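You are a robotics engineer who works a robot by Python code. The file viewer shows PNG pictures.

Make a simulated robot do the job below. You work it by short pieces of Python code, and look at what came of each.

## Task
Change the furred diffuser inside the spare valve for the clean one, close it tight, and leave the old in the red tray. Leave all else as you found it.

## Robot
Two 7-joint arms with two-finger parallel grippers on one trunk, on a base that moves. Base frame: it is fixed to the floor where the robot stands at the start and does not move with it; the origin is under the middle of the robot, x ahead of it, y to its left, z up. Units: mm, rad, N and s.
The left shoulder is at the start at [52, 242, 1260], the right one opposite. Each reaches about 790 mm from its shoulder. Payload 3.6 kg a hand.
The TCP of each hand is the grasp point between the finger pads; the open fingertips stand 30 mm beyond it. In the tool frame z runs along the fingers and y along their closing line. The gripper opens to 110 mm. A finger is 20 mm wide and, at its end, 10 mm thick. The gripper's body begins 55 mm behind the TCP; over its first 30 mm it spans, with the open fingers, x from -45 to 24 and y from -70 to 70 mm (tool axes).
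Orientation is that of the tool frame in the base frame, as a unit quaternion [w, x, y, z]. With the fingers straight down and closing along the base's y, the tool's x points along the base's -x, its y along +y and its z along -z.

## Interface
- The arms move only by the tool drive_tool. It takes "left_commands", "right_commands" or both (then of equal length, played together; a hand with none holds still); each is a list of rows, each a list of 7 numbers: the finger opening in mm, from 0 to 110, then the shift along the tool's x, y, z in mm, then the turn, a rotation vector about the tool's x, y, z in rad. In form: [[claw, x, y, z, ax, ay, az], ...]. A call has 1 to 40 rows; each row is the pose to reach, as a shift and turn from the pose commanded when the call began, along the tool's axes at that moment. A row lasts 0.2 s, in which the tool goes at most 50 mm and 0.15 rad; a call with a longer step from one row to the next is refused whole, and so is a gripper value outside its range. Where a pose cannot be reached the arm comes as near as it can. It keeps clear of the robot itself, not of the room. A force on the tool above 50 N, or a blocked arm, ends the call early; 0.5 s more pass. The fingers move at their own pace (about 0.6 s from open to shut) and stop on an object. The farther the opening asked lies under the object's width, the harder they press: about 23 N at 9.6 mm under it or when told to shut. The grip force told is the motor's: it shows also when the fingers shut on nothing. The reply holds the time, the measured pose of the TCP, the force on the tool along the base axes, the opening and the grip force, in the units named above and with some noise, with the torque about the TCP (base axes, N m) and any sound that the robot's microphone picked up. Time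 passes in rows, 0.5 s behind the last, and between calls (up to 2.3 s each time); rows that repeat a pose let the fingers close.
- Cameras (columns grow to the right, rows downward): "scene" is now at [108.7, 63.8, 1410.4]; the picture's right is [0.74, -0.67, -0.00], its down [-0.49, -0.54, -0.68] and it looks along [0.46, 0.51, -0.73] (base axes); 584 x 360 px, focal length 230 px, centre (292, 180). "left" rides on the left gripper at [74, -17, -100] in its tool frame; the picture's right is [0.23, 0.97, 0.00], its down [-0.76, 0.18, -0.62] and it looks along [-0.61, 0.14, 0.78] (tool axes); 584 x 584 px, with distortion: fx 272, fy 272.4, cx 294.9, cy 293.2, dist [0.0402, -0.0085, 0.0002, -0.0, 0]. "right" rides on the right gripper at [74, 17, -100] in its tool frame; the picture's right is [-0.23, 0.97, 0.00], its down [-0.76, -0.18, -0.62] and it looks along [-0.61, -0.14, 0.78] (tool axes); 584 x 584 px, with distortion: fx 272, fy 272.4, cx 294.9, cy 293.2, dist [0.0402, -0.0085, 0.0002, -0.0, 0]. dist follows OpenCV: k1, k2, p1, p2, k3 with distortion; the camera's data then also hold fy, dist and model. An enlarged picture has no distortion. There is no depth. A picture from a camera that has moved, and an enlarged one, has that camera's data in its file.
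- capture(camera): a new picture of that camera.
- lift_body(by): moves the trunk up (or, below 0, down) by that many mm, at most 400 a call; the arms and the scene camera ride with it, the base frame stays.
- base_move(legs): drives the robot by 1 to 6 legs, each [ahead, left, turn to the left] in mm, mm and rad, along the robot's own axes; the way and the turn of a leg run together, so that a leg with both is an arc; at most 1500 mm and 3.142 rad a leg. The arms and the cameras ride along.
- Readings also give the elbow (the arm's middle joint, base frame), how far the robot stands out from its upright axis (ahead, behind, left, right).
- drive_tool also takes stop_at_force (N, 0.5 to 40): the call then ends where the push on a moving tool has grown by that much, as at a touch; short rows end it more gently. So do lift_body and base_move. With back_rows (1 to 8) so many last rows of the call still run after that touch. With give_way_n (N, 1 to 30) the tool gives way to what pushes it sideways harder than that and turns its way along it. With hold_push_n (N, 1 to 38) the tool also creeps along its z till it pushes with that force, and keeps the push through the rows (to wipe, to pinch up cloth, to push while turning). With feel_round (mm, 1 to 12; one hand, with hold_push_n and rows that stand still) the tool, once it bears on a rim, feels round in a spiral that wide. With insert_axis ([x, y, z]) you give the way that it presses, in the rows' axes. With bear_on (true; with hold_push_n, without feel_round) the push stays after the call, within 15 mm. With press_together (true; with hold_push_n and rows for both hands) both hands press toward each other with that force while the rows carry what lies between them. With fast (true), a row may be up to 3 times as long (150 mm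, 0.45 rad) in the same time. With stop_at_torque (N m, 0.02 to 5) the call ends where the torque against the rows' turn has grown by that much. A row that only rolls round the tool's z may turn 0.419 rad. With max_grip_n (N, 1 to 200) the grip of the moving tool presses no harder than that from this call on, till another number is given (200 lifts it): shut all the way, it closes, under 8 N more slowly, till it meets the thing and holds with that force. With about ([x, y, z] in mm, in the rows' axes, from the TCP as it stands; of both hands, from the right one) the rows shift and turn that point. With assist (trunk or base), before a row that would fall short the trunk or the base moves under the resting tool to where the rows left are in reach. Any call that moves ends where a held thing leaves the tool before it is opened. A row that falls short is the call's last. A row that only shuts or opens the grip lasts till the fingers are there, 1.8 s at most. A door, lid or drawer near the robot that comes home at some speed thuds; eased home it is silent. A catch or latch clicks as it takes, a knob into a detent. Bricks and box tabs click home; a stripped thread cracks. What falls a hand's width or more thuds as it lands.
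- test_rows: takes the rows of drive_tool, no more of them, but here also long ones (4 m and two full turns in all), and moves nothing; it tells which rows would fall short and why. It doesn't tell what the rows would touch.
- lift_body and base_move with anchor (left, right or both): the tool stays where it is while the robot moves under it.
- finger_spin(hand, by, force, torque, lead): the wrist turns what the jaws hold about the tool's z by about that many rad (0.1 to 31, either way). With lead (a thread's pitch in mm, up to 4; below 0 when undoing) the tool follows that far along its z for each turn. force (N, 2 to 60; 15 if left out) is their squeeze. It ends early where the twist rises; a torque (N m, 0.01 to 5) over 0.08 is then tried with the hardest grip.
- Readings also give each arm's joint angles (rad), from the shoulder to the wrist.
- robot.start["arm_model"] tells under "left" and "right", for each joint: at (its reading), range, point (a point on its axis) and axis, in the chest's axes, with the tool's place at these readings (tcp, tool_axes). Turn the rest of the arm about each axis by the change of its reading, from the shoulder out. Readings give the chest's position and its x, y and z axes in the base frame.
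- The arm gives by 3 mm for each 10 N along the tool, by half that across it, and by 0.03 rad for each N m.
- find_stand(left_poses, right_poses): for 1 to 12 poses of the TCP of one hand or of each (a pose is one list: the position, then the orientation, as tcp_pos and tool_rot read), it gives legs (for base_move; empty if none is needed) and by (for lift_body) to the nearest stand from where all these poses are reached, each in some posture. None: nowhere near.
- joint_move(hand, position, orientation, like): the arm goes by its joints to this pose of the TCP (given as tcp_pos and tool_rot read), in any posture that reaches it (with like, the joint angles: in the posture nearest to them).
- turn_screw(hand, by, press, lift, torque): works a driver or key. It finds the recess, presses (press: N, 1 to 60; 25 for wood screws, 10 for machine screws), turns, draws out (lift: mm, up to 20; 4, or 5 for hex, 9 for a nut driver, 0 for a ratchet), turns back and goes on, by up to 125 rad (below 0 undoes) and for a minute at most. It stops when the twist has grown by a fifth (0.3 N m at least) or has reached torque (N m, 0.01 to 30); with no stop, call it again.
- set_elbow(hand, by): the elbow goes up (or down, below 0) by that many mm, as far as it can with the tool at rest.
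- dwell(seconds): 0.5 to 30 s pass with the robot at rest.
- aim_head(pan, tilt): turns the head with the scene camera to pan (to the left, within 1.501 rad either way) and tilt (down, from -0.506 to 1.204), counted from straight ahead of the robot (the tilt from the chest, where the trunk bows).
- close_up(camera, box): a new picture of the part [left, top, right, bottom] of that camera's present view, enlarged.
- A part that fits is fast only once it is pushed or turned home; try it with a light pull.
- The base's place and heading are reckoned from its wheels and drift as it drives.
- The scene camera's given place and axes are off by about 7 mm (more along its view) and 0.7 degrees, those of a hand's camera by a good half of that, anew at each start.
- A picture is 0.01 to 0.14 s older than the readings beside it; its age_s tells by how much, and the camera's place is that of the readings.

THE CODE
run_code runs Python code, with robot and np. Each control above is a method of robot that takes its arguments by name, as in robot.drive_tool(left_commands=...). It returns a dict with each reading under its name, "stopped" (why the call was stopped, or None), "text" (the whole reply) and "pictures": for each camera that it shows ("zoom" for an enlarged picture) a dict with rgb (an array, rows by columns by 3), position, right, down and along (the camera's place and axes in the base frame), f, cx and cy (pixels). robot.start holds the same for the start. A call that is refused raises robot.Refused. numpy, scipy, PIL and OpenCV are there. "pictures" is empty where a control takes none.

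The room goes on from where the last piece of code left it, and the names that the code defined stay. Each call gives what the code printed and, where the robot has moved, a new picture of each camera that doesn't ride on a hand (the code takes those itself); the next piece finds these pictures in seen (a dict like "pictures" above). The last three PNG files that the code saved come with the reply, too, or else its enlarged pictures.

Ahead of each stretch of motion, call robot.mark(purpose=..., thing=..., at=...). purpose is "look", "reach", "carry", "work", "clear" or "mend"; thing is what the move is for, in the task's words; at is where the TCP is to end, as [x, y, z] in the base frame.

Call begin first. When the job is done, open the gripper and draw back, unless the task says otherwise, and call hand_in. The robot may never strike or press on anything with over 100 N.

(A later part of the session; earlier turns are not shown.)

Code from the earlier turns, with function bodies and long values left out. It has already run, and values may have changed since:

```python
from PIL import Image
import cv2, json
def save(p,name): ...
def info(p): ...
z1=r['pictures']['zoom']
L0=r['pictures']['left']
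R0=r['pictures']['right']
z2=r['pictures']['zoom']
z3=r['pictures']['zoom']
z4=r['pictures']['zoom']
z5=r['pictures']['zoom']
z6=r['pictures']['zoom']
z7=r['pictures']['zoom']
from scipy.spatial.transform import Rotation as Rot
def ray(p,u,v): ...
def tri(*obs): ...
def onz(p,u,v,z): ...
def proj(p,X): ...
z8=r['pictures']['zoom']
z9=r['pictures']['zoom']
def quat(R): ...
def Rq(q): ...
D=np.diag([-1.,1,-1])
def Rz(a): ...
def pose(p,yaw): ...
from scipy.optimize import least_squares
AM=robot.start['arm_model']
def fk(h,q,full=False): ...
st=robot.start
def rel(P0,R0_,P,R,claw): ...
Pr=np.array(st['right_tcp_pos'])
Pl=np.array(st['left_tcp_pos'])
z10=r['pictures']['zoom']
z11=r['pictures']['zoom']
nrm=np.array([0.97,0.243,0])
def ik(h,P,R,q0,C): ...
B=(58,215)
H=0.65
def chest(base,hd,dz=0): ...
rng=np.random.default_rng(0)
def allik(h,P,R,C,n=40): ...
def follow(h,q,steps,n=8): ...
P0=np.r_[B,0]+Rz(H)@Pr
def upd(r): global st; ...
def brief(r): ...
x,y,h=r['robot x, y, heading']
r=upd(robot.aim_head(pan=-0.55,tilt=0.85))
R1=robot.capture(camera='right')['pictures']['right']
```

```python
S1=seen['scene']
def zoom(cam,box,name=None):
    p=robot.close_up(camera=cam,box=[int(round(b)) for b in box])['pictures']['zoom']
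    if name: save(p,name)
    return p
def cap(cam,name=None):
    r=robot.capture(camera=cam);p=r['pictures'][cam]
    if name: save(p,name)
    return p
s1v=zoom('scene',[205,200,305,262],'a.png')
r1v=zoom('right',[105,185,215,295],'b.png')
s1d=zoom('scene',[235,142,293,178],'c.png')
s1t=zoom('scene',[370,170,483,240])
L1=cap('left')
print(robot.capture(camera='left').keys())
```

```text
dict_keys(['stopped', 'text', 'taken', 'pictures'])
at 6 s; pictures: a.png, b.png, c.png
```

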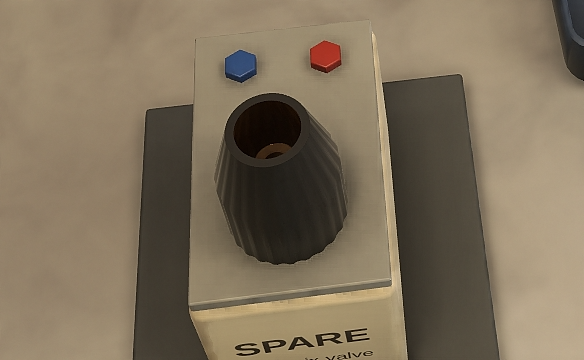

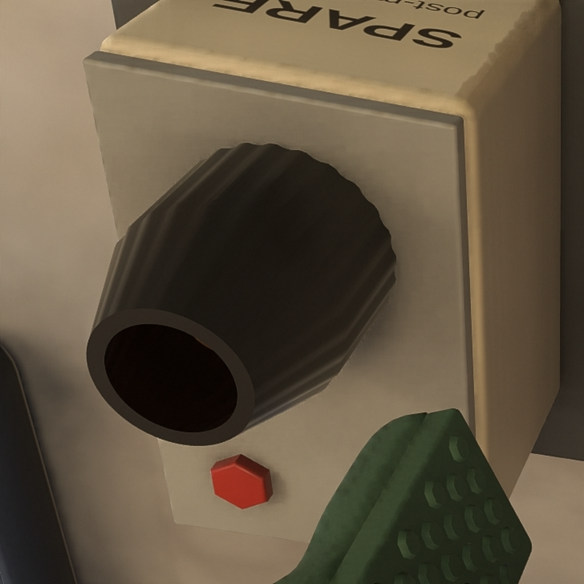

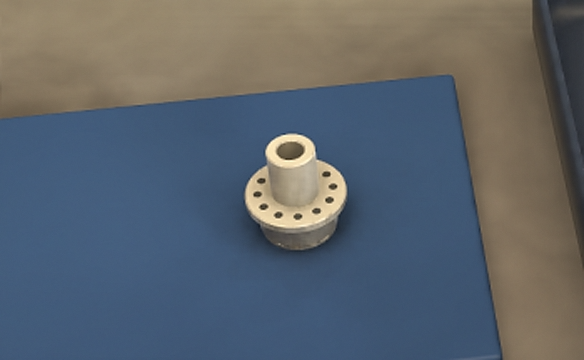

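```python
def cur(h): return np.array(st[h+'_tcp_pos'],float),Rq(st[h+'_tool_rot'])
CMD={'left':cur('left'),'right':cur('right')};GAP={'left':110,'right':110}
def yawof(R): return np.arctan2(-R[0,1],R[1,1])
from scipy.interpolate import PchipInterpolator
def plan(h,P,R,gap=None,via=(),v=40,w=0.13,nmin=3):
    P0,R0_=CMD[h];g0=GAP[h];gap=g0 if gap is None else gap
    pts=np.array([P0]+[np.array(x,float) for x in via]+[np.array(P,float)])
    s=np.r_[0,np.cumsum(np.linalg.norm(np.diff(pts,axis=0),axis=1)+1e-6)];L=s[-1]
    f=PchipInterpolator(s/L,pts);rv=Rot.from_matrix(R0_.T@R).as_rotvec()
    for n in range(nmin,41):
        t=np.arange(n)+.5;ramp=min(3,n/2)
        vel=np.minimum(1,np.minimum(t,n-t)/ramp);u=np.r_[0,np.cumsum(vel)/vel.sum()]
        X=f(u)
        if np.linalg.norm(np.diff(X,axis=0),axis=1).max()<=v and np.linalg.norm(rv)*np.diff(u).max()<=w: break
    return [[float(np.clip(g0+(gap-g0)*min(1,ui*1.5),0,110))]+[float(a) for a in R0_.T@(x-P0)]+[float(a) for a in rv*ui] for x,ui in zip(X[1:],u[1:])]
def go(h,P,R,gap=None,via=(),v=40,w=0.13,nmin=3,test=True,**kw):
    if np.isscalar(R): R=Rz(R)@D
    rows=plan(h,P,R,gap,via,v,w,nmin)
    if test:
        t=robot.test_rows(**{h+'_commands':rows})['text']
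        if 'every row' not in t: print('NOT MOVED',t);return None
    r=upd(robot.drive_tool(**{h+'_commands':rows},**kw))
    GAP[h]=rows[-1][0]
    CMD[h]=cur(h) if r['stopped'] else (np.array(P,float),R)
    show(h,r);return r
def show(h,r):
    P,R=cur(h)
    print(h,'stop:',r['stopped'],'P',P,'yaw %.3f'%yawof(R),'tilt',np.round(R[:2,2]*1000),'F',r[h+'_contact_force'],'T',r[h+'_torque'],'gap',r[h+'_finger_gap'],r[h+'_grip_force'],'q',r[h+'_joint angles'],[l for l in r['text'].split('\n') if 'sound' in l or 'heard' in l or 'mean' in l])
print('nozzle top',tri((s1v,267,129),(r1v,170,378)),onz(s1v,267,129,1014),onz(r1v,170,378,1014),tri((z3,215,361),(r1v,170,378)))
print('diff',onz(s1d,291,151,896))
robot.mark(purpose='reach',thing='furred diffuser',at=[540,140,1160])
r=go('right',[540,140,1160],-0.5,gap=50)
R2=cap('right','a.png')
```

```text
nozzle top (array([ 405.25,  358.75, 1016.22]), [1.1, 1.1]) [ 405.28  358.83 1014.  ] [ 408.46  358.09 1014.  ] (array([ 398.4 ,  359.05, 1026.1 ]), [3.3, 3.3])
diff [715.74 401.19 896.  ]
right stop: None P [ 541.1  139.9 1160.5] yaw -0.497 tilt [3. 5.] F [-0.8, -0.5, -0.3] T [0.05, -0.02, -0.01] gap 50.1 0.1 q [2.005, 1.396, -1.607, 2.21, -2.126, 2.211, -1.939] []
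at 9 s; pictures: scene, a.png
```

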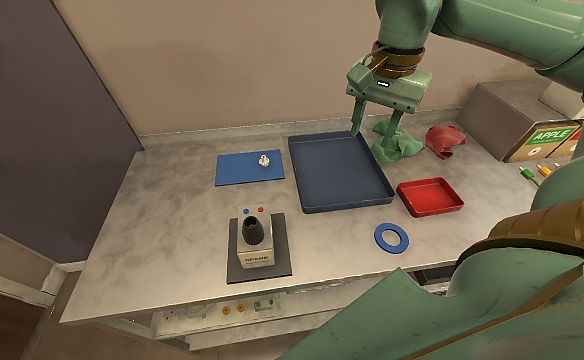

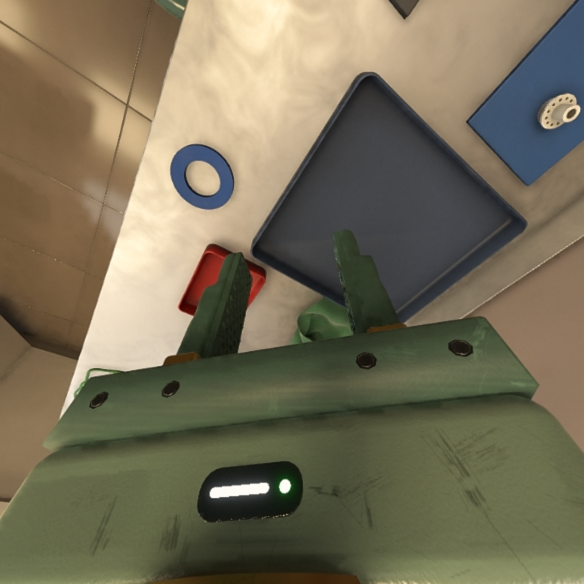

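```python
r2d=zoom('right',[524,80,584,140],'a.png');r2t=zoom('right',[160,130,300,330]);s2t=zoom('scene',[365,165,478,255],'b.png')
def C(): return np.array(st['chest position']),np.array(st['chest axes']).T
q0=np.array(st['left_joint angles'])
q1,e,el=ik('left',[405,358,1160],Rz(-.8)@D,np.array([1.95,-0.07,-1.58,1.57,2.44,-1.9,0.8]),C());print(q1,e,el)
for t in np.linspace(0,1,11):
    P,T=fk('left',q0+(q1-q0)*t);print(C()[0]+C()[1]@P,(C()[1]@T)[:,2])
```

```text
[ 1.94 -0.07 -1.56  1.54  2.46 -1.9   0.77] 0.00039034659240890955 [ 216.74  577.85 1343.65]
[  98.28  792.59 1150.64] [-0.  0. -1.]
[  78.62  801.79 1128.24] [ 0.15 -0.11 -0.98]
[  90.18  793.8  1096.99] [ 0.28 -0.23 -0.93]
[ 132.24  770.36 1071.12] [ 0.38 -0.37 -0.85]
[ 195.34  731.59 1061.38] [ 0.42 -0.5  -0.76]
[ 265.    677.55 1071.18] [ 0.38 -0.6  -0.7 ]
[ 326.82  610.35 1095.9 ] [ 0.28 -0.66 -0.7 ]
[ 371.12  535.51 1125.5 ] [ 0.16 -0.64 -0.75]
[ 395.36  461.88 1149.22] [ 0.05 -0.52 -0.85]
[ 403.87  399.8  1160.51] [-0.01 -0.3  -0.95]
[ 404.99  358.01 1160.  ] [ 0. -0. -1.]
at 9 s; pictures: a.png, b.png
```

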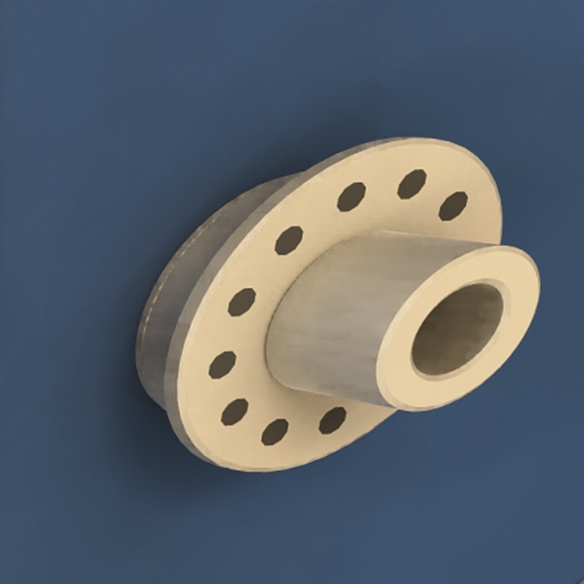

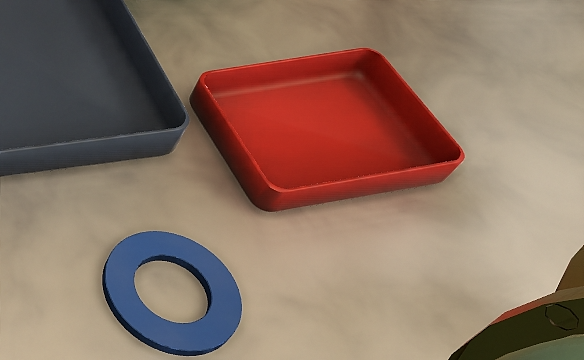

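```python
robot.mark(purpose='reach',thing='nozzle of the spare valve',at=[405,358,1160])
try:
    r=upd(robot.joint_move(hand='left',position=[405,358,1160],orientation=[float(x) for x in quat(Rz(-.8)@D)],like=[float(x) for x in q1]))
    CMD['left']=(np.array([405,358,1160.]),Rz(-.8)@D)
    print(r['text'])
    L2=cap('left','a.png')
    u,v=proj(L2,[405,358,990])[0];l2v=zoom('left',[u-65,v-65,u+65,v+65],'b.png')
except robot.Refused as e: print(e)
```

```text
clock: 13.2
left_tcp_pos: [406.9, 358.4, 1159.6]
left_tool_rot: [0.0, 0.39, 0.921, 0.0]
left_contact_force: [1.0, 0.1, -0.5]
left_torque: [0.0, 0.03, -0.01]
left_finger_gap: 109.9
left_grip_force: 0.1
left_joint angles: [1.946, -0.072, -1.578, 1.541, 2.459, -1.885, 0.756]
left_elbow: [215.9, 575.9, 1348.1]
right_tcp_pos: [541.3, 140.0, 1160.2]
right_tool_rot: [0.001, 0.245, 0.97, 0.003]
right_contact_force: [0.9, 1.1, 0.0]
right_torque: [-0.03, 0.0, -0.03]
right_finger_gap: 50.1
right_grip_force: 0.1
right_joint angles: [2.0, 1.396, -1.606, 2.211, -2.126, 2.21, -1.937]
right_elbow: [488.6, -136.8, 1288.6]
trunk travel left (down, up): [-375.0, 388.0]
robot x, y, heading: [57.4, 213.2, 0.66]
stands out: [437.0, 282.0, 299.0, 610.0]
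chest position: [81.1, 234.4, 1261.0]
chest axes: [[0.7904, 0.606, -0.0894], [-0.6085, 0.7936, 0.0001], [0.071, 0.0543, 0.996]]
head pan, tilt: [-0.552, 0.85]
at 13 s; pictures: scene, a.png, b.png
```

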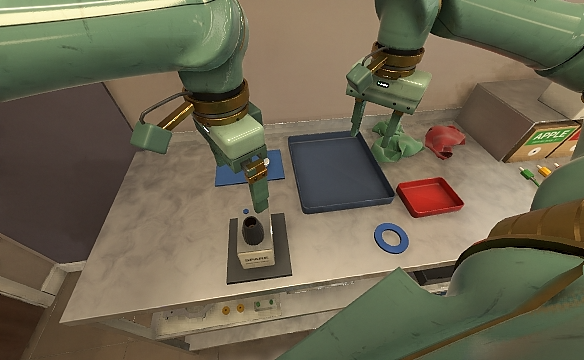

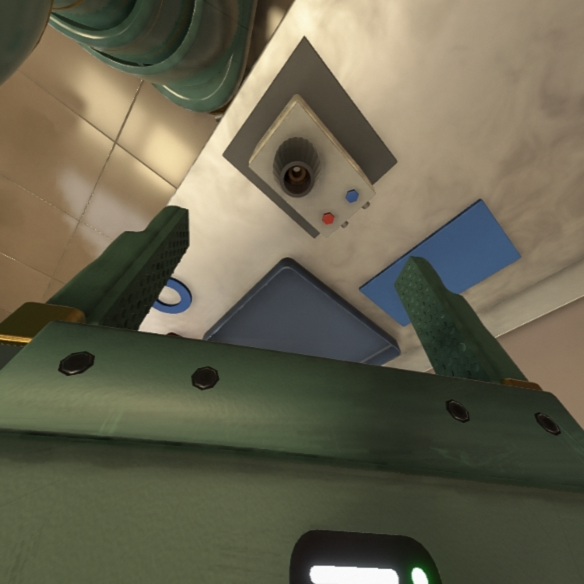

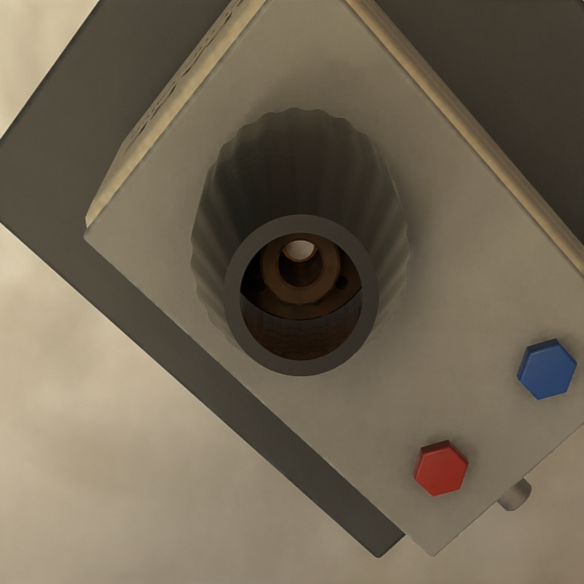

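```python
s2v=zoom('scene',[205,200,305,262])
print(tri((l2v,301,295),(s1v,267,129),(r1v,170,378)),tri((l2v,301,295),(r1v,170,378)))
robot.mark(purpose='reach',thing='nozzle of the spare valve',at=[405,358,1060])
r=upd(robot.lift_body(by=-100));print(r['text'])
CMD={'left':cur('left'),'right':cur('right')}
L3=cap('left','a.png')
u,v=proj(L3,[405,358,990])[0];l3v=zoom('left',[u-75,v-75,u+75,v+75],'b.png')
R3=cap('right','c.png')
```

```text
(array([ 402.2 ,  360.3 , 1018.59]), [3.6, 2.7, 1.9]) (array([ 397.32,  363.82, 1027.93]), [0.8, 0.8])
clock: 15.1
left_tcp_pos: [405.4, 357.7, 1061.9]
left_tool_rot: [0.001, 0.389, 0.921, 0.0]
left_contact_force: [-0.6, -0.1, 0.2]
left_torque: [0.0, -0.02, -0.01]
left_finger_gap: 109.9
left_grip_force: 0.0
left_joint angles: [2.147, -0.072, -1.658, 1.641, 2.496, -1.723, 0.742]
left_elbow: [229.4, 586.9, 1277.9]
right_tcp_pos: [540.3, 138.5, 1062.4]
right_tool_rot: [0.002, 0.247, 0.969, 0.004]
right_contact_force: [-0.5, 0.2, -0.3]
right_torque: [-0.02, -0.05, -0.01]
right_finger_gap: 50.1
right_grip_force: 0.1
right_joint angles: [1.566, 1.456, -1.025, 2.313, -2.204, 2.346, -1.977]
right_elbow: [503.4, -135.7, 1164.3]
trunk travel left (down, up): [-275.0, 488.0]
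robot x, y, heading: [57.3, 213.2, 0.66]
stands out: [441.0, 281.0, 299.0, 617.0]
chest position: [104.3, 250.7, 1161.3]
chest axes: [[0.782, 0.5996, -0.1699], [-0.6085, 0.7936, 0.0002], [0.1349, 0.1032, 0.9855]]
head pan, tilt: [-0.552, 0.85]
at 15 s; pictures: scene, a.png, b.png, c.png
```

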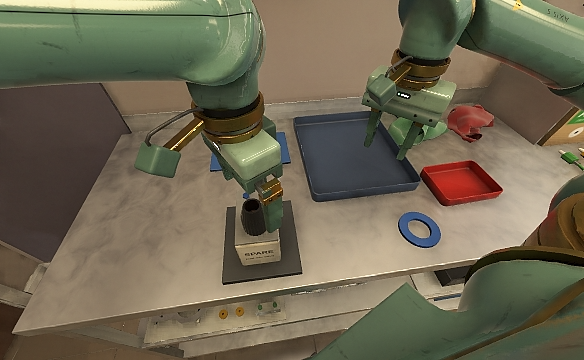

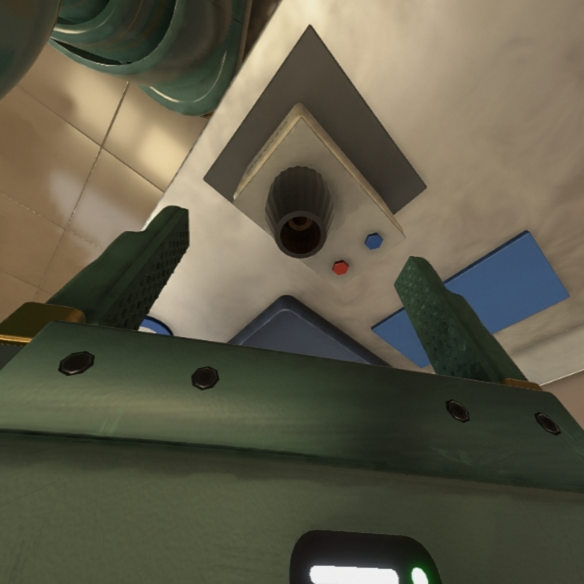

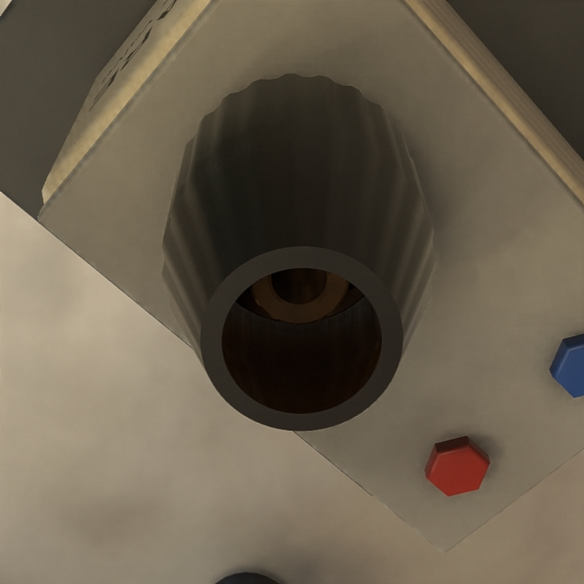

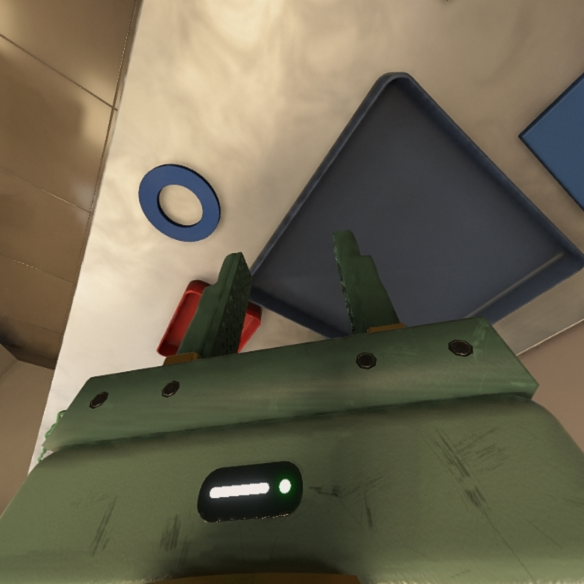

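```python
S3=seen['scene'];ST3=st
lf1=zoom('left',[135,195,215,275],'a.png');lf2=zoom('left',[380,245,460,325],'b.png')
s3v=zoom('scene',[185,185,339,290],'c.png')
print(tri((l2v,301,295),(l3v,302,338)),tri((l2v,440,470),(l3v,457,469)))
```

```text
(array([ 397.62,  364.12, 1027.09]), [0.3, 0.3]) (array([463.7 , 362.38, 973.69]), [0.5, 0.5])
at 15 s; pictures: a.png, b.png, c.png
```

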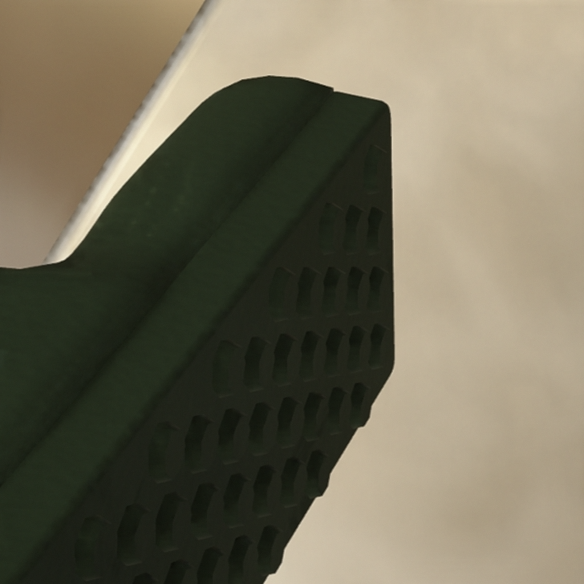

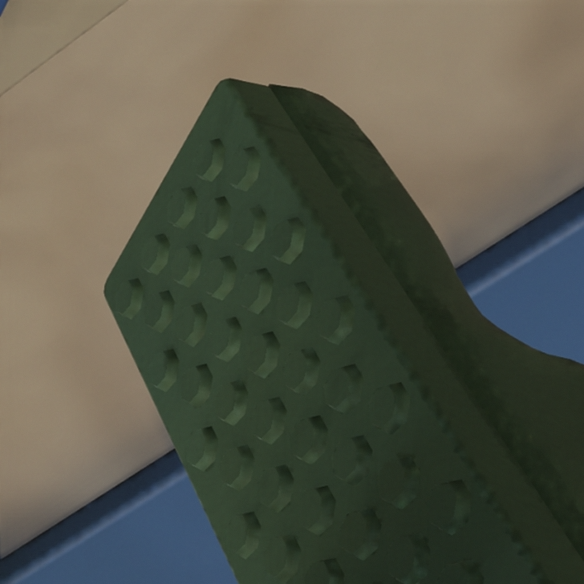

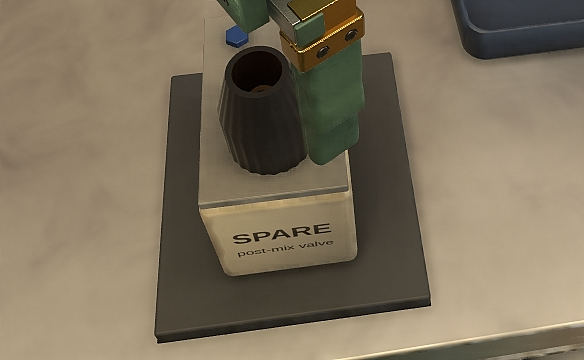

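```python
def bright(p,name,g=0.55): Image.fromarray((255*(np.asarray(p['rgb'])/255.)**g).astype(np.uint8)).save(name)
rf1=zoom('right',[205,240,265,300]);rf2=zoom('right',[315,220,375,280]);bright(rf1,'a.png');bright(rf2,'b.png')
l3w=zoom('left',[170,15,470,315],'c.png')
```

```text
at 15 s; pictures: a.png, b.png, c.png
```

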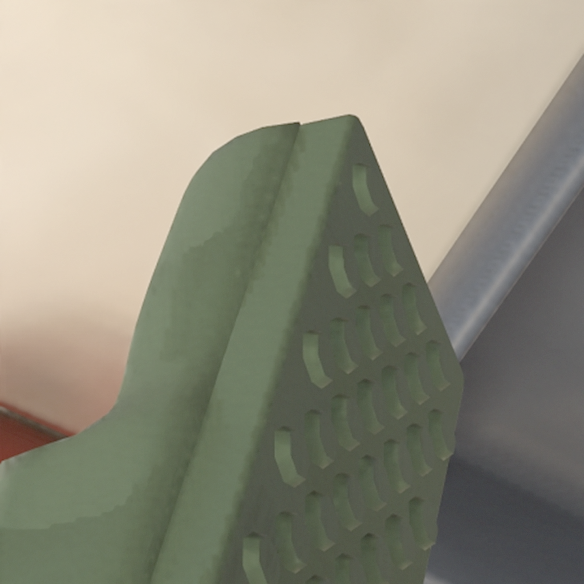

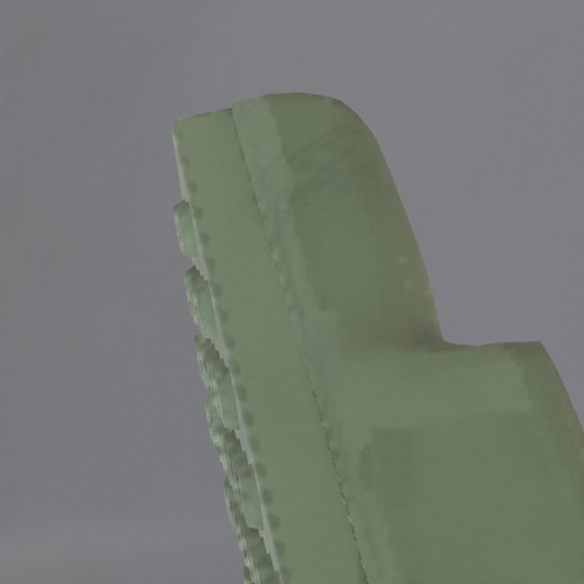

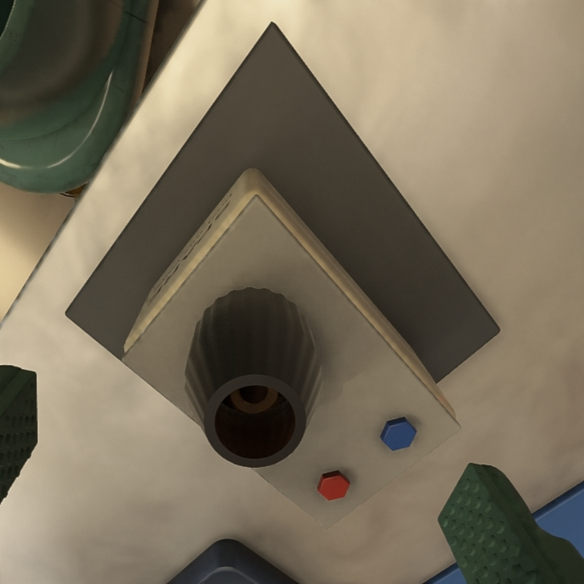

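```python
VIEWS={} # name: (cam, stand, [(pic,{feat:(u,v)})])
VIEWS['S0']=('s',0,[(z2,dict(nt=(275.5,109.5),red=(388,131),blue=(321,99),tFR=(301,303),tFL=(155,225),tBL=(307,68),tBR=(445,132))),(z4,dict(dt=(301,137),mBR=(546,178))),(z1,dict(pFL=(138,254),pFR=(266,329),pBR=(353,211),mFL=(256,81),mFR=(419,146),mBL=(309,27))),(z8,dict(ring=(116,142)))])
VIEWS['L0']=('l',0,[(z3,dict(nt=(215,360),tFR=(38,22),tFL=(507,22))),(z6,dict(red=(226,468),blue=(316,468),tBL=(370,505),tBR=(187,505),pFL=(469,47),pFR=(68,50),pBR=(174,467),pBL=(470,467))),(z5,dict(dt=(274,380))),(L0,dict(mFL=(321,297),mFR=(201,298)))])
VIEWS['R0']=('r',0,[(z9,dict(red=(524,488),tFR=(472,200),tBR=(442,552),pFR=(137,110),pBR=(178,531))),(z7,dict(ring=(405.5,188)))])
VIEWS['S1']=('s',1,[(s1v,dict(nt=(267,129),red=(325,54),blue=(240,63),tFL=(188,304),tFR=(391,279),tBL=(196,37),tBR=(371,21),pBL=(146,110),pBR=(462,74))),(s1d,dict(dt=(291,150.5),mBR=(453,74))),(s2t,dict(ring=(173,290)))])
VIEWS['R1']=('r',1,[(r1v,dict(nt=(171,377),red=(239,484),tFR=(83,60),tFL=(458,126),tBR=(174,523)))])
VIEWS['R2']=('r',1,[(r2d,dict(dt=(458,328))),(R2,dict(ring=(202.5,177),mFR=(469,123),mBR=(528,185)))])
VIEWS['L2']=('l',1,[(l2v,dict(nt=(301,295),red=(440.5,470),blue=(547,371),tFR=(84,236),tBR=(432,557),pBR=(380,558))),(L2,dict(pFL=(304.5,37),pFR=(222.5,155),pBL=(397.5,161.5),mFL=(481,199.5),mBL=(522,258),mFR=(359.5,288.5)))])
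VIEWS['L3']=('l',1,[(l3v,dict(nt=(302,340),red=(457,469),tFR=(39,215),tBR=(444,551))),(l3w,dict(blue=(399,435),tFL=(257,195),tBL=(460,425),pFL=(272.5,23),pFR=(65,314),pBL=(500,331)))])
VIEWS['S3']=('s',1,[(s3v,dict(nt=(257,70),tFL=(199,199),tFR=(347,186),pFL=(155,336),pFR=(431,298),pBL=(171,76),pBR=(391,53)))])
VIEWS['R3']=('r',1,[(R3,dict(ring=(180,203),mFR=(520,137)))])
def tool(s,h): return np.array(s[h+'_tcp_pos'],float),Rq(s[h+'_tool_rot'])
FING=[('l',lf1,tool(ST3,'left'),(390,101),1,-55),('l',lf1,tool(ST3,'left'),(395,372),-1,-55),('l',lf2,tool(ST3,'left'),(222,76),1,55),('l',lf2,tool(ST3,'left'),(102,291),-1,55),
      ('r',rf1,tool(ST3,'right'),(357,113),1,-25),('r',rf1,tool(ST3,'right'),(464,378),-1,-25),('r',rf2,tool(ST3,'right'),(171,121),1,25),
      ('r',r1v,(np.array([290.0,469.9,1141.8]),Rq([-0.001,-0.321,0.947,-0.001])),(457,407),1,-55),('r',r1v,(np.array([290.0,469.9,1141.8]),Rq([-0.001,-0.321,0.947,-0.001])),(533,547),-1,-55)]
def corr(p,e,odo=None,ve=None):
    Rc=np.stack([p['right'],p['down'],p['along']],1);pos=p['position']+Rc@e[3:6];Rc=Rc@Rot.from_rotvec(e[:3]).as_matrix()
    if ve is not None: pos=pos+ve[3:];Rc=Rot.from_rotvec(ve[:3]).as_matrix()@Rc
    if odo is not None: pos=Rz(odo[2])@pos+np.r_[odo[:2],0];Rc=Rz(odo[2])@Rc
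    q=dict(p);q.update(position=pos,right=Rc[:,0],down=Rc[:,1],along=Rc[:,2]);q['f']=p['f']*(1+e[6])
    if 'fy' in p:q['fy']=p['fy']*(1+e[6])
    return q
def BA():
    names=sorted({k for v in VIEWS.values() for p,d in v[2] for k in d})
    X0=[tri(*[(p,*d[k]) for v in VIEWS.values() for p,d in v[2] if k in d])[0] for k in names]
    nv=len(VIEWS)
    def un(x): return dict(zip('slr',x[:21].reshape(3,7))),x[21:24],x[24:27],x[27:27+6*nv].reshape(nv,6),dict(zip(names,x[27+6*nv:].reshape(-1,3)))
    def f(x,rep=False):
        E,odo,fg,VE,X=un(x);res=[]
        for (vn,(c,sd,ps)),ve in zip(VIEWS.items(),VE):
            for p,d in ps:
                q=corr(p,E[c],odo if sd==0 else None,ve);sg=max(0.7,p['f']*0.001)
                e=(proj(q,np.array([X[k] for k in d]))-np.array(list(d.values())))/sg;res.append(e.ravel())
                if rep:
                    for k,ee in zip(d,e):
                        if abs(ee).max()>2: print('res',vn,k,ee)
            res.append(ve/np.r_[[.0007]*3,[.3]*3])
        for c,p,(P,R),uv,sx,y in FING:
            e=(proj(corr(p,E[c]),P+R@np.array([sx*fg[0],y+np.sign(y)*fg[1],fg[2]]))[0]-uv)/(p['f']*0.002);res.append(e)
            if rep and abs(e).max()>1.5: print('fing',c,e)
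        res.append((fg-[10,0.5,30])/[1.5,.7,1.5])
        res.append(E['s']/np.r_[[.01]*3,5,5,9,.01]);res+= [E[c]/np.r_[[.005]*3,3,3,4,.005] for c in 'lr']
        res.append(odo/[5,5,.01])
        for g in (['tFR','tFL','tBR','tBL'],['pFR','pFL','pBR','pBL'],['mFR','mFL','mBR','mBL'],['red','blue']):
            zz=np.array([X[k][2] for k in g]);res.append((zz-zz.mean())/.4)
        return np.concatenate(res)
    x0=np.r_[np.zeros(24),10,.5,30,np.zeros(6*nv),np.ravel(X0)]
    s=least_squares(f,x0,loss='soft_l1',x_scale='jac',f_scale=2);f(s.x,True)
    E,odo,fg,VE,X=un(s.x);sd=un(np.sqrt(np.diag(np.linalg.inv(s.jac.T@s.jac))))[4]
    for c in E: print(c,E[c][:3]*1000,E[c][3:6],round(E[c][6],4))
    print('odo',odo*[1,1,1000],'fg',fg,'cost',s.cost,len(s.fun)-len(x0))
    for k in X: print(k,X[k],sd[k])
    return E,X
E,X=BA()
```

```text
res S0 pFR [2.35 1.03]
res S0 mFR [1.63 2.11]
res L0 tFL [-2.24  1.4 ]
res L0 tBR [ 3.03 -0.51]
res R0 pFR [1.36 3.13]
res R1 tFR [ 0.11 -3.79]
res L3 tBL [0.38 2.22]
res S3 tFL [-0.94  5.78]
res R3 ring [-0.42  2.41]
fing r [-3.18  1.34]
fing r [-2.43  3.4 ]
fing r [-1.67  1.22]
fing r [ 2.66 -5.24]
fing r [ 3.23 -3.53]
s [ 6.44 -2.37  4.54] [ 3.    3.56 -3.27] 0.0031
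l [ 0.52 -0.54  4.85] [-1.08  1.29  8.48] 0.0062
r [4.44 8.02 2.13] [-0.72 -0.55 -3.06] -0.0013
odo [1.98 0.13 8.22] fg [ 9.69  0.04 29.63] cost 119.51714649253488 157
blue [465.9  389.79 959.05] [0.7  0.42 1.76]
dt [718.77 400.8  895.88] [1.38 0.87 2.11]
mBL [750.45 575.14 858.94] [2.3  1.73 2.38]
mBR [802.59 360.78 859.02] [2.1  1.11 2.37]
mFL [611.93 538.6  858.95] [1.63 1.33 2.37]
mFR [667.43 326.76 858.84] [1.35 0.82 2.33]
nt [ 406.03  357.87 1012.59] [0.57 0.38 1.68]
pBL [496.08 456.6  865.8 ] [0.86 0.63 1.87]
pBR [530.59 311.23 865.96] [0.84 0.57 1.85]
pFL [330.36 417.02 865.59] [0.57 0.49 1.84]
pFR [365.5  271.41 865.44] [0.59 0.51 1.81]
red [473.79 356.4  958.9 ] [0.66 0.44 1.71]
ring [484.82  24.67 859.83] [0.74 0.81 2.04]
tBL [478.71 412.17 954.94] [0.77 0.46 1.73]
tBR [495.38 342.23 955.23] [0.69 0.47 1.71]
tFL [365.93 385.33 955.34] [0.53 0.38 1.71]
tFR [382.58 315.31 954.76] [0.52 0.42 1.67]
at 15 s; pictures: none, as the robot has not moved
```

```python
for c,p,(P,R),uv,sx,y in FING:
    o,d=ray(p,*uv);o=R.T@(o-P);d=R.T@d
    o2,d2=ray(corr(p,E[c]),*uv);o2=R.T@(o2-P);d2=R.T@d2
    print(c,sx,y,'cam',o,'at z30',o+d*(30-o[2])/d[2],'corr',o2+d2*(29.6-o2[2])/d2[2])
for p in [lf1,lf2,rf1,rf2,r1v,l3v,l3w,L3,R3]: print(p['f'],p['cx'],p['cy'],p['position'],p['along']*1000)
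```

```text
l 1 -55 cam [ 73.8  -19.34 -98.25] at z30 [ 12.88 -57.63  30.  ] corr [  9.63 -55.01  29.6 ]
l -1 -55 cam [ 73.8  -19.34 -98.25] at z30 [ -7.69 -57.45  30.  ] corr [ -9.81 -54.88  29.6 ]
l 1 55 cam [ 73.8  -19.34 -98.25] at z30 [13.57 58.36 30.  ] corr [ 9.69 54.8  29.6 ]
l -1 55 cam [ 73.8  -19.34 -98.25] at z30 [-6.77 58.58 30.  ] corr [-9.58 54.89 29.6 ]
r 1 -25 cam [ 72.89  19.79 -98.37] at z30 [  7.82 -24.67  30.  ] corr [  9.92 -23.95  29.6 ]
r -1 -25 cam [ 72.89  19.79 -98.37] at z30 [-10.52 -24.64  30.  ] corr [ -8.57 -23.84  29.6 ]
r 1 25 cam [ 72.89  19.79 -98.37] at z30 [ 7.92 24.34 30.  ] corr [ 9.97 25.56 29.6 ]
r 1 -55 cam [ 71.95  16.62 -99.44] at z30 [  6.05 -57.25  30.  ] corr [  8.19 -56.65  29.6 ]
r -1 -55 cam [ 71.95  16.62 -99.44] at z30 [-12.78 -57.35  30.  ] corr [-10.76 -56.67  29.6 ]
2003.1 1165.3 716.1 [ 339.9  397.2 1160. ] [ 526.4 -338.  -780.2]
1999.2 -618.0 351.8 [ 339.9  397.2 1160. ] [ 526.4 -338.  -780.2]
2657.6 875.1 517.7 [ 485.2  190.1 1160.8] [ 468.5 -408.2 -783.5]
2654.2 -195.3 711.5 [ 485.2  190.1 1160.8] [ 468.5 -408.2 -783.5]
1458.6 1004.9 574.2 [ 222.9  439.6 1241.4] [ 567.4  254.8 -783. ]
1061.6 279.9 566.6 [ 339.9  397.2 1160. ] [ 526.4 -338.  -780.2]
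535.9 243.9 535.9 [ 339.9  397.2 1160. ] [ 526.4 -338.  -780.2]
272.0 294.9 293.2 [ 339.9  397.2 1160. ] [ 526.4 -338.  -780.2]
272.0 294.9 293.2 [ 485.2  190.1 1160.8] [ 468.5 -408.2 -783.5]
at 15 s; pictures: none, as the robot has not moved
```

```python
def orth(M): U,_,V=np.linalg.svd(M);return U@V
MOUNT={'l':(np.array([74.,-17.2,-99.8]),orth(np.array([[0.2274,0.9738,0],[-0.762,0.178,-0.623],[-0.6067,0.1417,0.7823]]).T)),
       'r':(np.array([74.,17.2,-99.8]),orth(np.array([[-0.2274,0.9738,0],[-0.762,-0.178,-0.623],[-0.6067,-0.1417,0.7823]]).T))}
def toolpic(p,c):
    Rc=orth(np.stack([p['right'],p['down'],p['along']],1));R=Rc@MOUNT[c][1].T
    return p['position']-R@MOUNT[c][0],R
FING=[(c,p,toolpic(p,c),uv,sx,y) for c,p,_,uv,sx,y in FING]
for p,c in [(L0,'l'),(L2,'l'),(L3,'l'),(R0,'r'),(R1,'r'),(R2,'r'),(R3,'r')]: print(toolpic(p,c)[0],toolpic(p,c)[1][:2,2]*1000)
del VIEWS['S3'][2][0][1]['tFL'],VIEWS['R1'][2][0][1]['tFR']
E,X=BA()
def circ(c,r,n=60): a=np.linspace(0,2*np.pi,n);return np.array(c)+r*np.stack([np.cos(a),np.sin(a),0*a],1)
def overlay(p,c,curves,name,g=0.6):
    im=(255*(np.asarray(p['rgb'])/255.)**g).astype(np.uint8).copy();q=corr(p,E[c])
    for cu in curves:
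        for u,v in proj(q,cu):
            if abs(u)<5000 and abs(v)<5000: cv2.circle(im,(int(round(u)),int(round(v))),1,(0,255,0),-1)
    Image.fromarray(im).save(name)
nx,ny,nz=X['nt']
cs=[circ([nx,ny,nz],15),circ([nx,ny,nz-30],23),circ([nx,ny,X['tFL'][2]],22)]
overlay(l3v,'l',cs,'a.png');overlay(r1v,'r',cs,'b.png');overlay(s1v,'s',cs,'c.png')
```

```text
[ 385.95  432.59 1148.61] [ 1.66 -0.56]
[ 404.89  357.64 1158.8 ] [-0.    0.01]
[ 404.06  355.9  1060.45] [ 2.59 -2.14]
[ 343.85   60.98 1141.59] [-1.62 -0.83]
[ 292.07  470.75 1141.51] [-0.59 -1.53]
[ 542.94  140.47 1160.63] [3.2  5.03]
[ 542.41  140.4  1060.85] [3.85 7.29]
res S0 pFR [2.17 0.62]
res L0 tBR [ 2.82 -0.28]
res L0 pFL [-2.19  0.78]
res L0 mFR [-0.3   2.58]
res R0 pFR [0.97 3.08]
res L3 tBL [0.48 2.35]
res R3 ring [-0.73  2.12]
s [ 7.34 -0.85  4.57] [ 2.04  4.39 -2.7 ] 0.001
l [-1.71  0.48  6.85] [-3.47  0.22  7.88] 0.0031
r [ 5.29  0.25 -1.07] [ 2.73 -0.08 -7.54] 0.0043
odo [1.69 0.85 9.07] fg [ 9.78  0.76 29.88] cost 73.15271454725682 153
blue [463.43 389.11 961.49] [0.66 0.41 1.71]
dt [716.31 400.21 898.33] [1.36 0.85 2.07]
mBL [747.51 573.88 862.29] [2.3  1.7  2.33]
mBR [798.7  359.79 862.38] [2.06 1.06 2.32]
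mFL [609.12 537.31 862.3 ] [1.61 1.31 2.32]
mFR [665.01 326.7  862.2 ] [1.35 0.8  2.28]
nt [ 403.69  357.48 1014.92] [0.54 0.38 1.64]
pBL [494.06 455.77 868.13] [0.83 0.62 1.81]
pBR [528.3  310.86 868.17] [0.8  0.56 1.79]
pFL [329.03 416.34 867.96] [0.54 0.5  1.79]
pFR [363.84 271.63 867.89] [0.56 0.5  1.75]
red [471.29 355.9  961.31] [0.62 0.42 1.66]
ring [483.45  25.42 861.5 ] [0.74 0.81 2.02]
tBL [476.24 411.34 957.37] [0.73 0.45 1.68]
tBR [492.79 341.77 957.7 ] [0.65 0.46 1.65]
tFL [364.02 384.83 957.49] [0.48 0.37 1.65]
tFR [380.47 315.32 957.36] [0.48 0.43 1.62]
at 15 s; pictures: a.png, b.png, c.png
```

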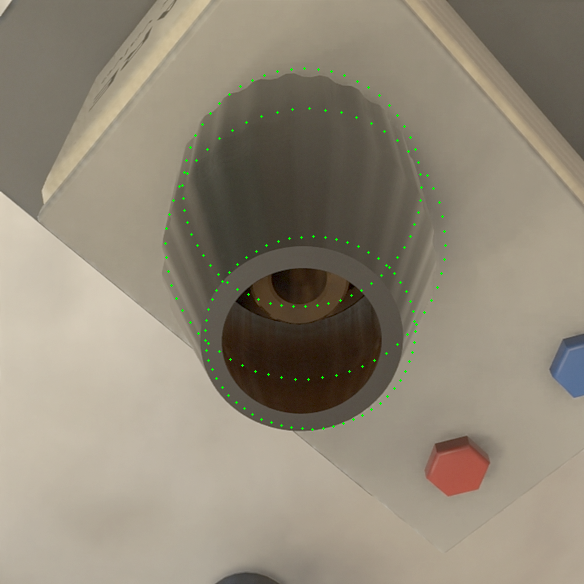

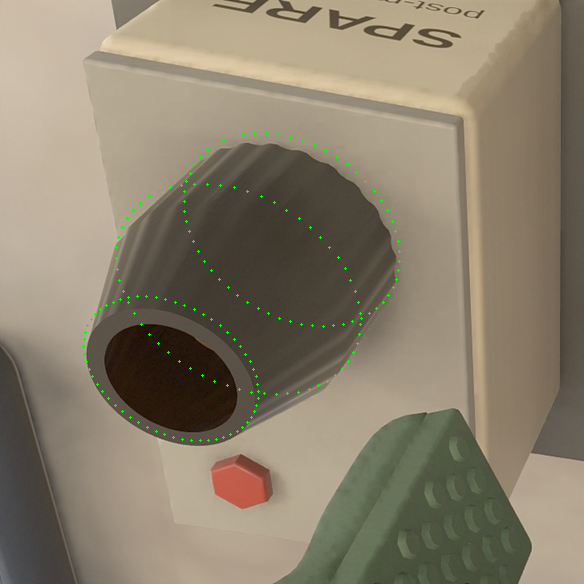

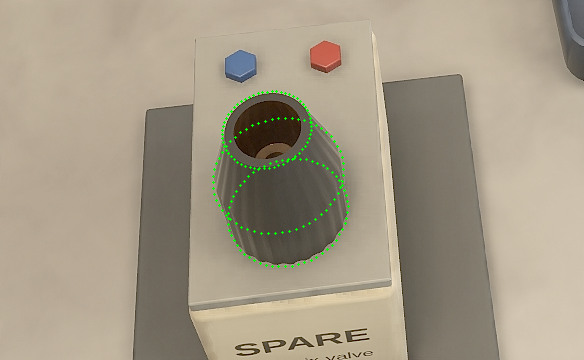

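```python
VX,VY=404.0,357.2
CMD['left']=toolpic(L3,'l');CMD['right']=toolpic(R3,'r')
robot.mark(purpose='reach',thing='nozzle of the spare valve',at=[VX,VY,993])
r=go('left',[VX,VY,993],-0.8,gap=62,v=20)
L4=cap('left','a.png');print(toolpic(L4,'l')[0],toolpic(L4,'l')[1][:2,2]*1000)
l4v=zoom('left',[200,190,400,390])
cs=[circ([VX,VY,1015],14.5),circ([VX,VY,985],22),circ([VX,VY,957.4],21)]
overlay(l4v,'l',cs,'b.png')
s4v=zoom('scene',[185,185,339,290],'c.png')
```

```text
left stop: None P [406.3 358.1 991.9] yaw -0.799 tilt [-1. -2.] F [1.0, 0.4, 0.5] T [0.02, -0.02, -0.03] gap 61.9 0.0 q [2.014, -0.086, -1.74, 1.684, 2.307, -1.618, 0.747] []
[403.09 358.85 991.82] [ 0.15 -0.19]
at 17 s; pictures: scene, a.png, b.png, c.png
```

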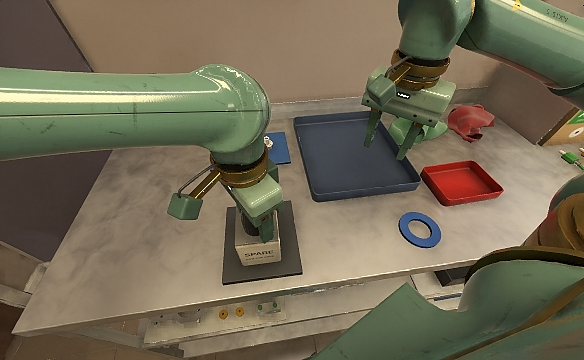

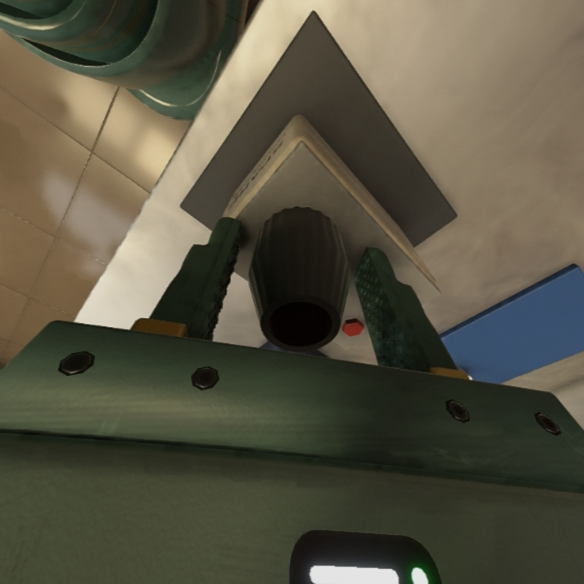

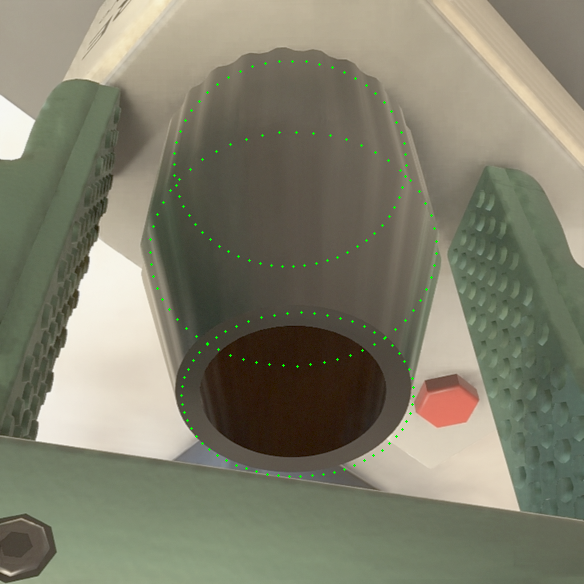

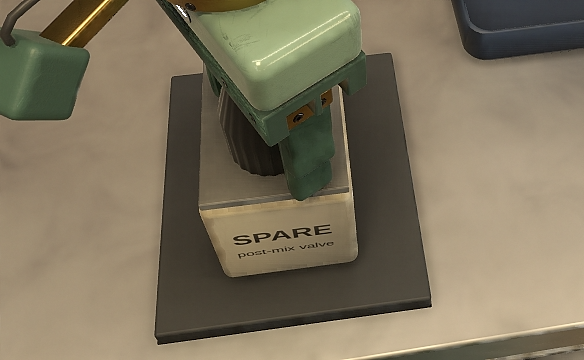

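```python
for i in range(3):
    p=cap('left');print(p['position'],p['along'])
def intool(p,c):
    # picture with corrected pose, expressed in the tool frame
    q=dict(p);Rm=MOUNT[c][1];q.update(position=MOUNT[c][0],right=Rm[:,0],down=Rm[:,1],along=Rm[:,2]);return corr(q,E[c])
from scipy.ndimage import map_coordinates,gaussian_filter
def edgepts(q,c0,r,sign,span=1.5,arc=(0,2*np.pi),n=72,chan=None):
    im=np.asarray(q['rgb']).astype(float);g=im.mean(2) if chan is None else im@np.array(chan);g=gaussian_filter(g,1.0)
    out=[];ds=np.linspace(-span,span,61)
    for a in np.linspace(*arc,n,endpoint=False):
        uv=proj(q,np.array(c0)+(r+ds)[:,None]*np.array([np.cos(a),np.sin(a),0]))
        val=np.gradient(map_coordinates(g,[uv[:,1],uv[:,0]],order=1,mode='nearest'));val=abs(val) if sign==0 else sign*val
        out.append(uv[np.argmax(val)])
    return np.array(out)
def fitc(q,uv,z):
    Pp=np.array([onz(q,u,v,z)[:2] for u,v in uv]);m=Pp.mean(0)
    s=least_squares(lambda x:np.linalg.norm(Pp-x[:2],axis=1)-x[2],np.r_[m,10],loss='cauchy',f_scale=.15);return s.x,np.median(abs(s.fun))
RIM={}
for nm,p,c in [('l2',l2v,'l'),('l3',l3v,'l'),('l4',l4v,'l'),('r1',r1v,'r'),('s1',s1v,'s'),('s3',s3v,'s')]:
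    q=corr(p,E[c]);uv=edgepts(q,[VX,VY,1015],11.6,1,span=2.3);RIM[nm]=uv
    print(nm,[fitc(q,uv,z) for z in (1013,1015,1017)])
q=intool(l4v,'l')
for z in (-21,-23,-25,-27): print(z,fitc(q,RIM['l4'],z))
```

```text
[ 339.2  400.  1091.6] [ 0.52 -0.34 -0.78]
[ 339.2  400.  1091.6] [ 0.52 -0.34 -0.78]
[ 339.2  400.  1091.6] [ 0.52 -0.34 -0.78]
l2 [(array([403.65, 357.41,  11.54]), np.float64(0.07755316189116801)), (array([404.59, 356.88,  12.94]), np.float64(0.32657266123996465)), (array([404.08, 357.18,  12.83]), np.float64(0.32322904271089126))]
l3 [(array([404.63, 355.53,  11.62]), np.float64(0.030844824658402104)), (array([403.75, 356.04,  11.46]), np.float64(0.03032373301640945)), (array([402.87, 356.55,  11.29]), np.float64(0.029800938848643987))]
l4 [(array([404.5 , 356.24,  11.86]), np.float64(0.05316692350309893)), (array([402.77, 357.29,  11.53]), np.float64(0.052229891229607084)), (array([401.03, 358.34,  11.2 ]), np.float64(0.051283672383650725))]
r1 [(array([407.16, 356.78,  11.51]), np.float64(0.046557662962555924)), (array([405.54, 357.5 ,  11.41]), np.float64(0.04606827519337475)), (array([403.92, 358.21,  11.32]), np.float64(0.045579308253339335))]
s1 [(array([406.52, 357.81,  12.78]), np.float64(0.3321219745017867)), (array([405.34, 357.27,  12.71]), np.float64(0.33046419710462516)), (array([404.16, 356.73,  12.65]), np.float64(0.3287832408511555))]
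s3 [(array([406.66, 358.3 ,  12.8 ]), np.float64(0.5132938049056843)), (array([405.28, 357.72,  12.71]), np.float64(0.5096747001198674)), (array([403.89, 357.15,  12.62]), np.float64(0.5049390598737782))]
-21 (array([-3.03, -0.76, 11.89]), np.float64(0.05320221986059792))
-23 (array([-1.07, -1.28, 11.56]), np.float64(0.0522603841533158))
-25 (array([ 0.56, -0.1 , 12.57]), np.float64(0.4534560141970161))
-27 (array([ 2.85, -2.3 , 10.91]), np.float64(0.04972920295250027))
at 17 s; pictures: none, as the robot has not moved
```

```python
def rows(h,rr,**kw):
    rr=[[float(x) for x in r_] for r_ in rr]
    r=upd(robot.drive_tool(**{h+'_commands':rr},**kw));GAP[h]=rr[-1][0]
    P,R=CMD[h]
    CMD[h]=cur(h) if (r['stopped'] or 'hold_push_n' in kw or 'give_way_n' in kw) else (P+R@np.array(rr[-1][1:4]),R@Rot.from_rotvec(rr[-1][4:]).as_matrix())
    show(h,r);return r
robot.mark(purpose='reach',thing='nozzle of the spare valve',at=[VX,VY,993])
r=rows('left',[[54,-1.3,-1.2,0,0,0,0]]+[[0,-1.3,-1.2,0,0,0,0]]*3);print(r['text'])
L5=cap('left','a.png');l5v=zoom('left',[200,190,400,390],'b.png');s5v=zoom('scene',[185,185,339,290],'c.png')
q=intool(l5v,'l');uv=edgepts(q,[0,0,-22.7],11.5,1,span=2);print(fitc(q,uv,-22.7),toolpic(L5,'l')[0])
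```

```text
left stop: None P [404.5 356.6 991.6] yaw -0.801 tilt [0. 0.] F [-2.3, -1.2, 0.4] T [0.0, -0.06, -0.02] gap 43.3 22.6 q [2.014, -0.089, -1.742, 1.682, 2.307, -1.616, 0.749] ['left_mean force: [-2.08, -0.25, -0.14]', 'right_mean force: [0.32, 0.24, -0.14]']
clock: 18.0
left_tcp_pos: [404.5, 356.6, 991.6]
left_tool_rot: [0.0, 0.39, 0.921, 0.0]
left_contact_force: [-2.3, -1.2, 0.4]
left_mean force: [-2.08, -0.25, -0.14]
left_torque: [0.0, -0.06, -0.02]
left_finger_gap: 43.3
left_grip_force: 22.6
left_joint angles: [2.014, -0.089, -1.742, 1.682, 2.307, -1.616, 0.749]
left_elbow: [245.1, 590.4, 1234.6]
right_tcp_pos: [539.8, 140.7, 1060.0]
right_tool_rot: [0.001, 0.245, 0.97, 0.004]
right_contact_force: [0.8, 0.4, -0.2]
right_mean force: [0.32, 0.24, -0.14]
right_torque: [-0.03, -0.02, 0.01]
right_finger_gap: 50.1
right_grip_force: 0.1
right_joint angles: [1.566, 1.456, -1.026, 2.313, -2.204, 2.344, -1.977]
right_elbow: [503.4, -135.7, 1164.3]
left joints allow a turn about the tool's z of: [4.538, -2.793]
trunk travel left (down, up): [-275.0, 488.0]
robot x, y, heading: [57.3, 213.2, 0.66]
stands out: [447.0, 282.0, 300.0, 617.0]
chest position: [104.5, 250.8, 1161.5]
chest axes: [[0.7819, 0.5995, -0.1708], [-0.6085, 0.7936, 0.0002], [0.1357, 0.1038, 0.9853]]
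head pan, tilt: [-0.552, 0.85]
(array([-1.24,  0.33, 11.72]), np.float64(0.02981888994048454)) [405.31 355.66 991.33]
at 18 s; pictures: scene, a.png, b.png, c.png
```

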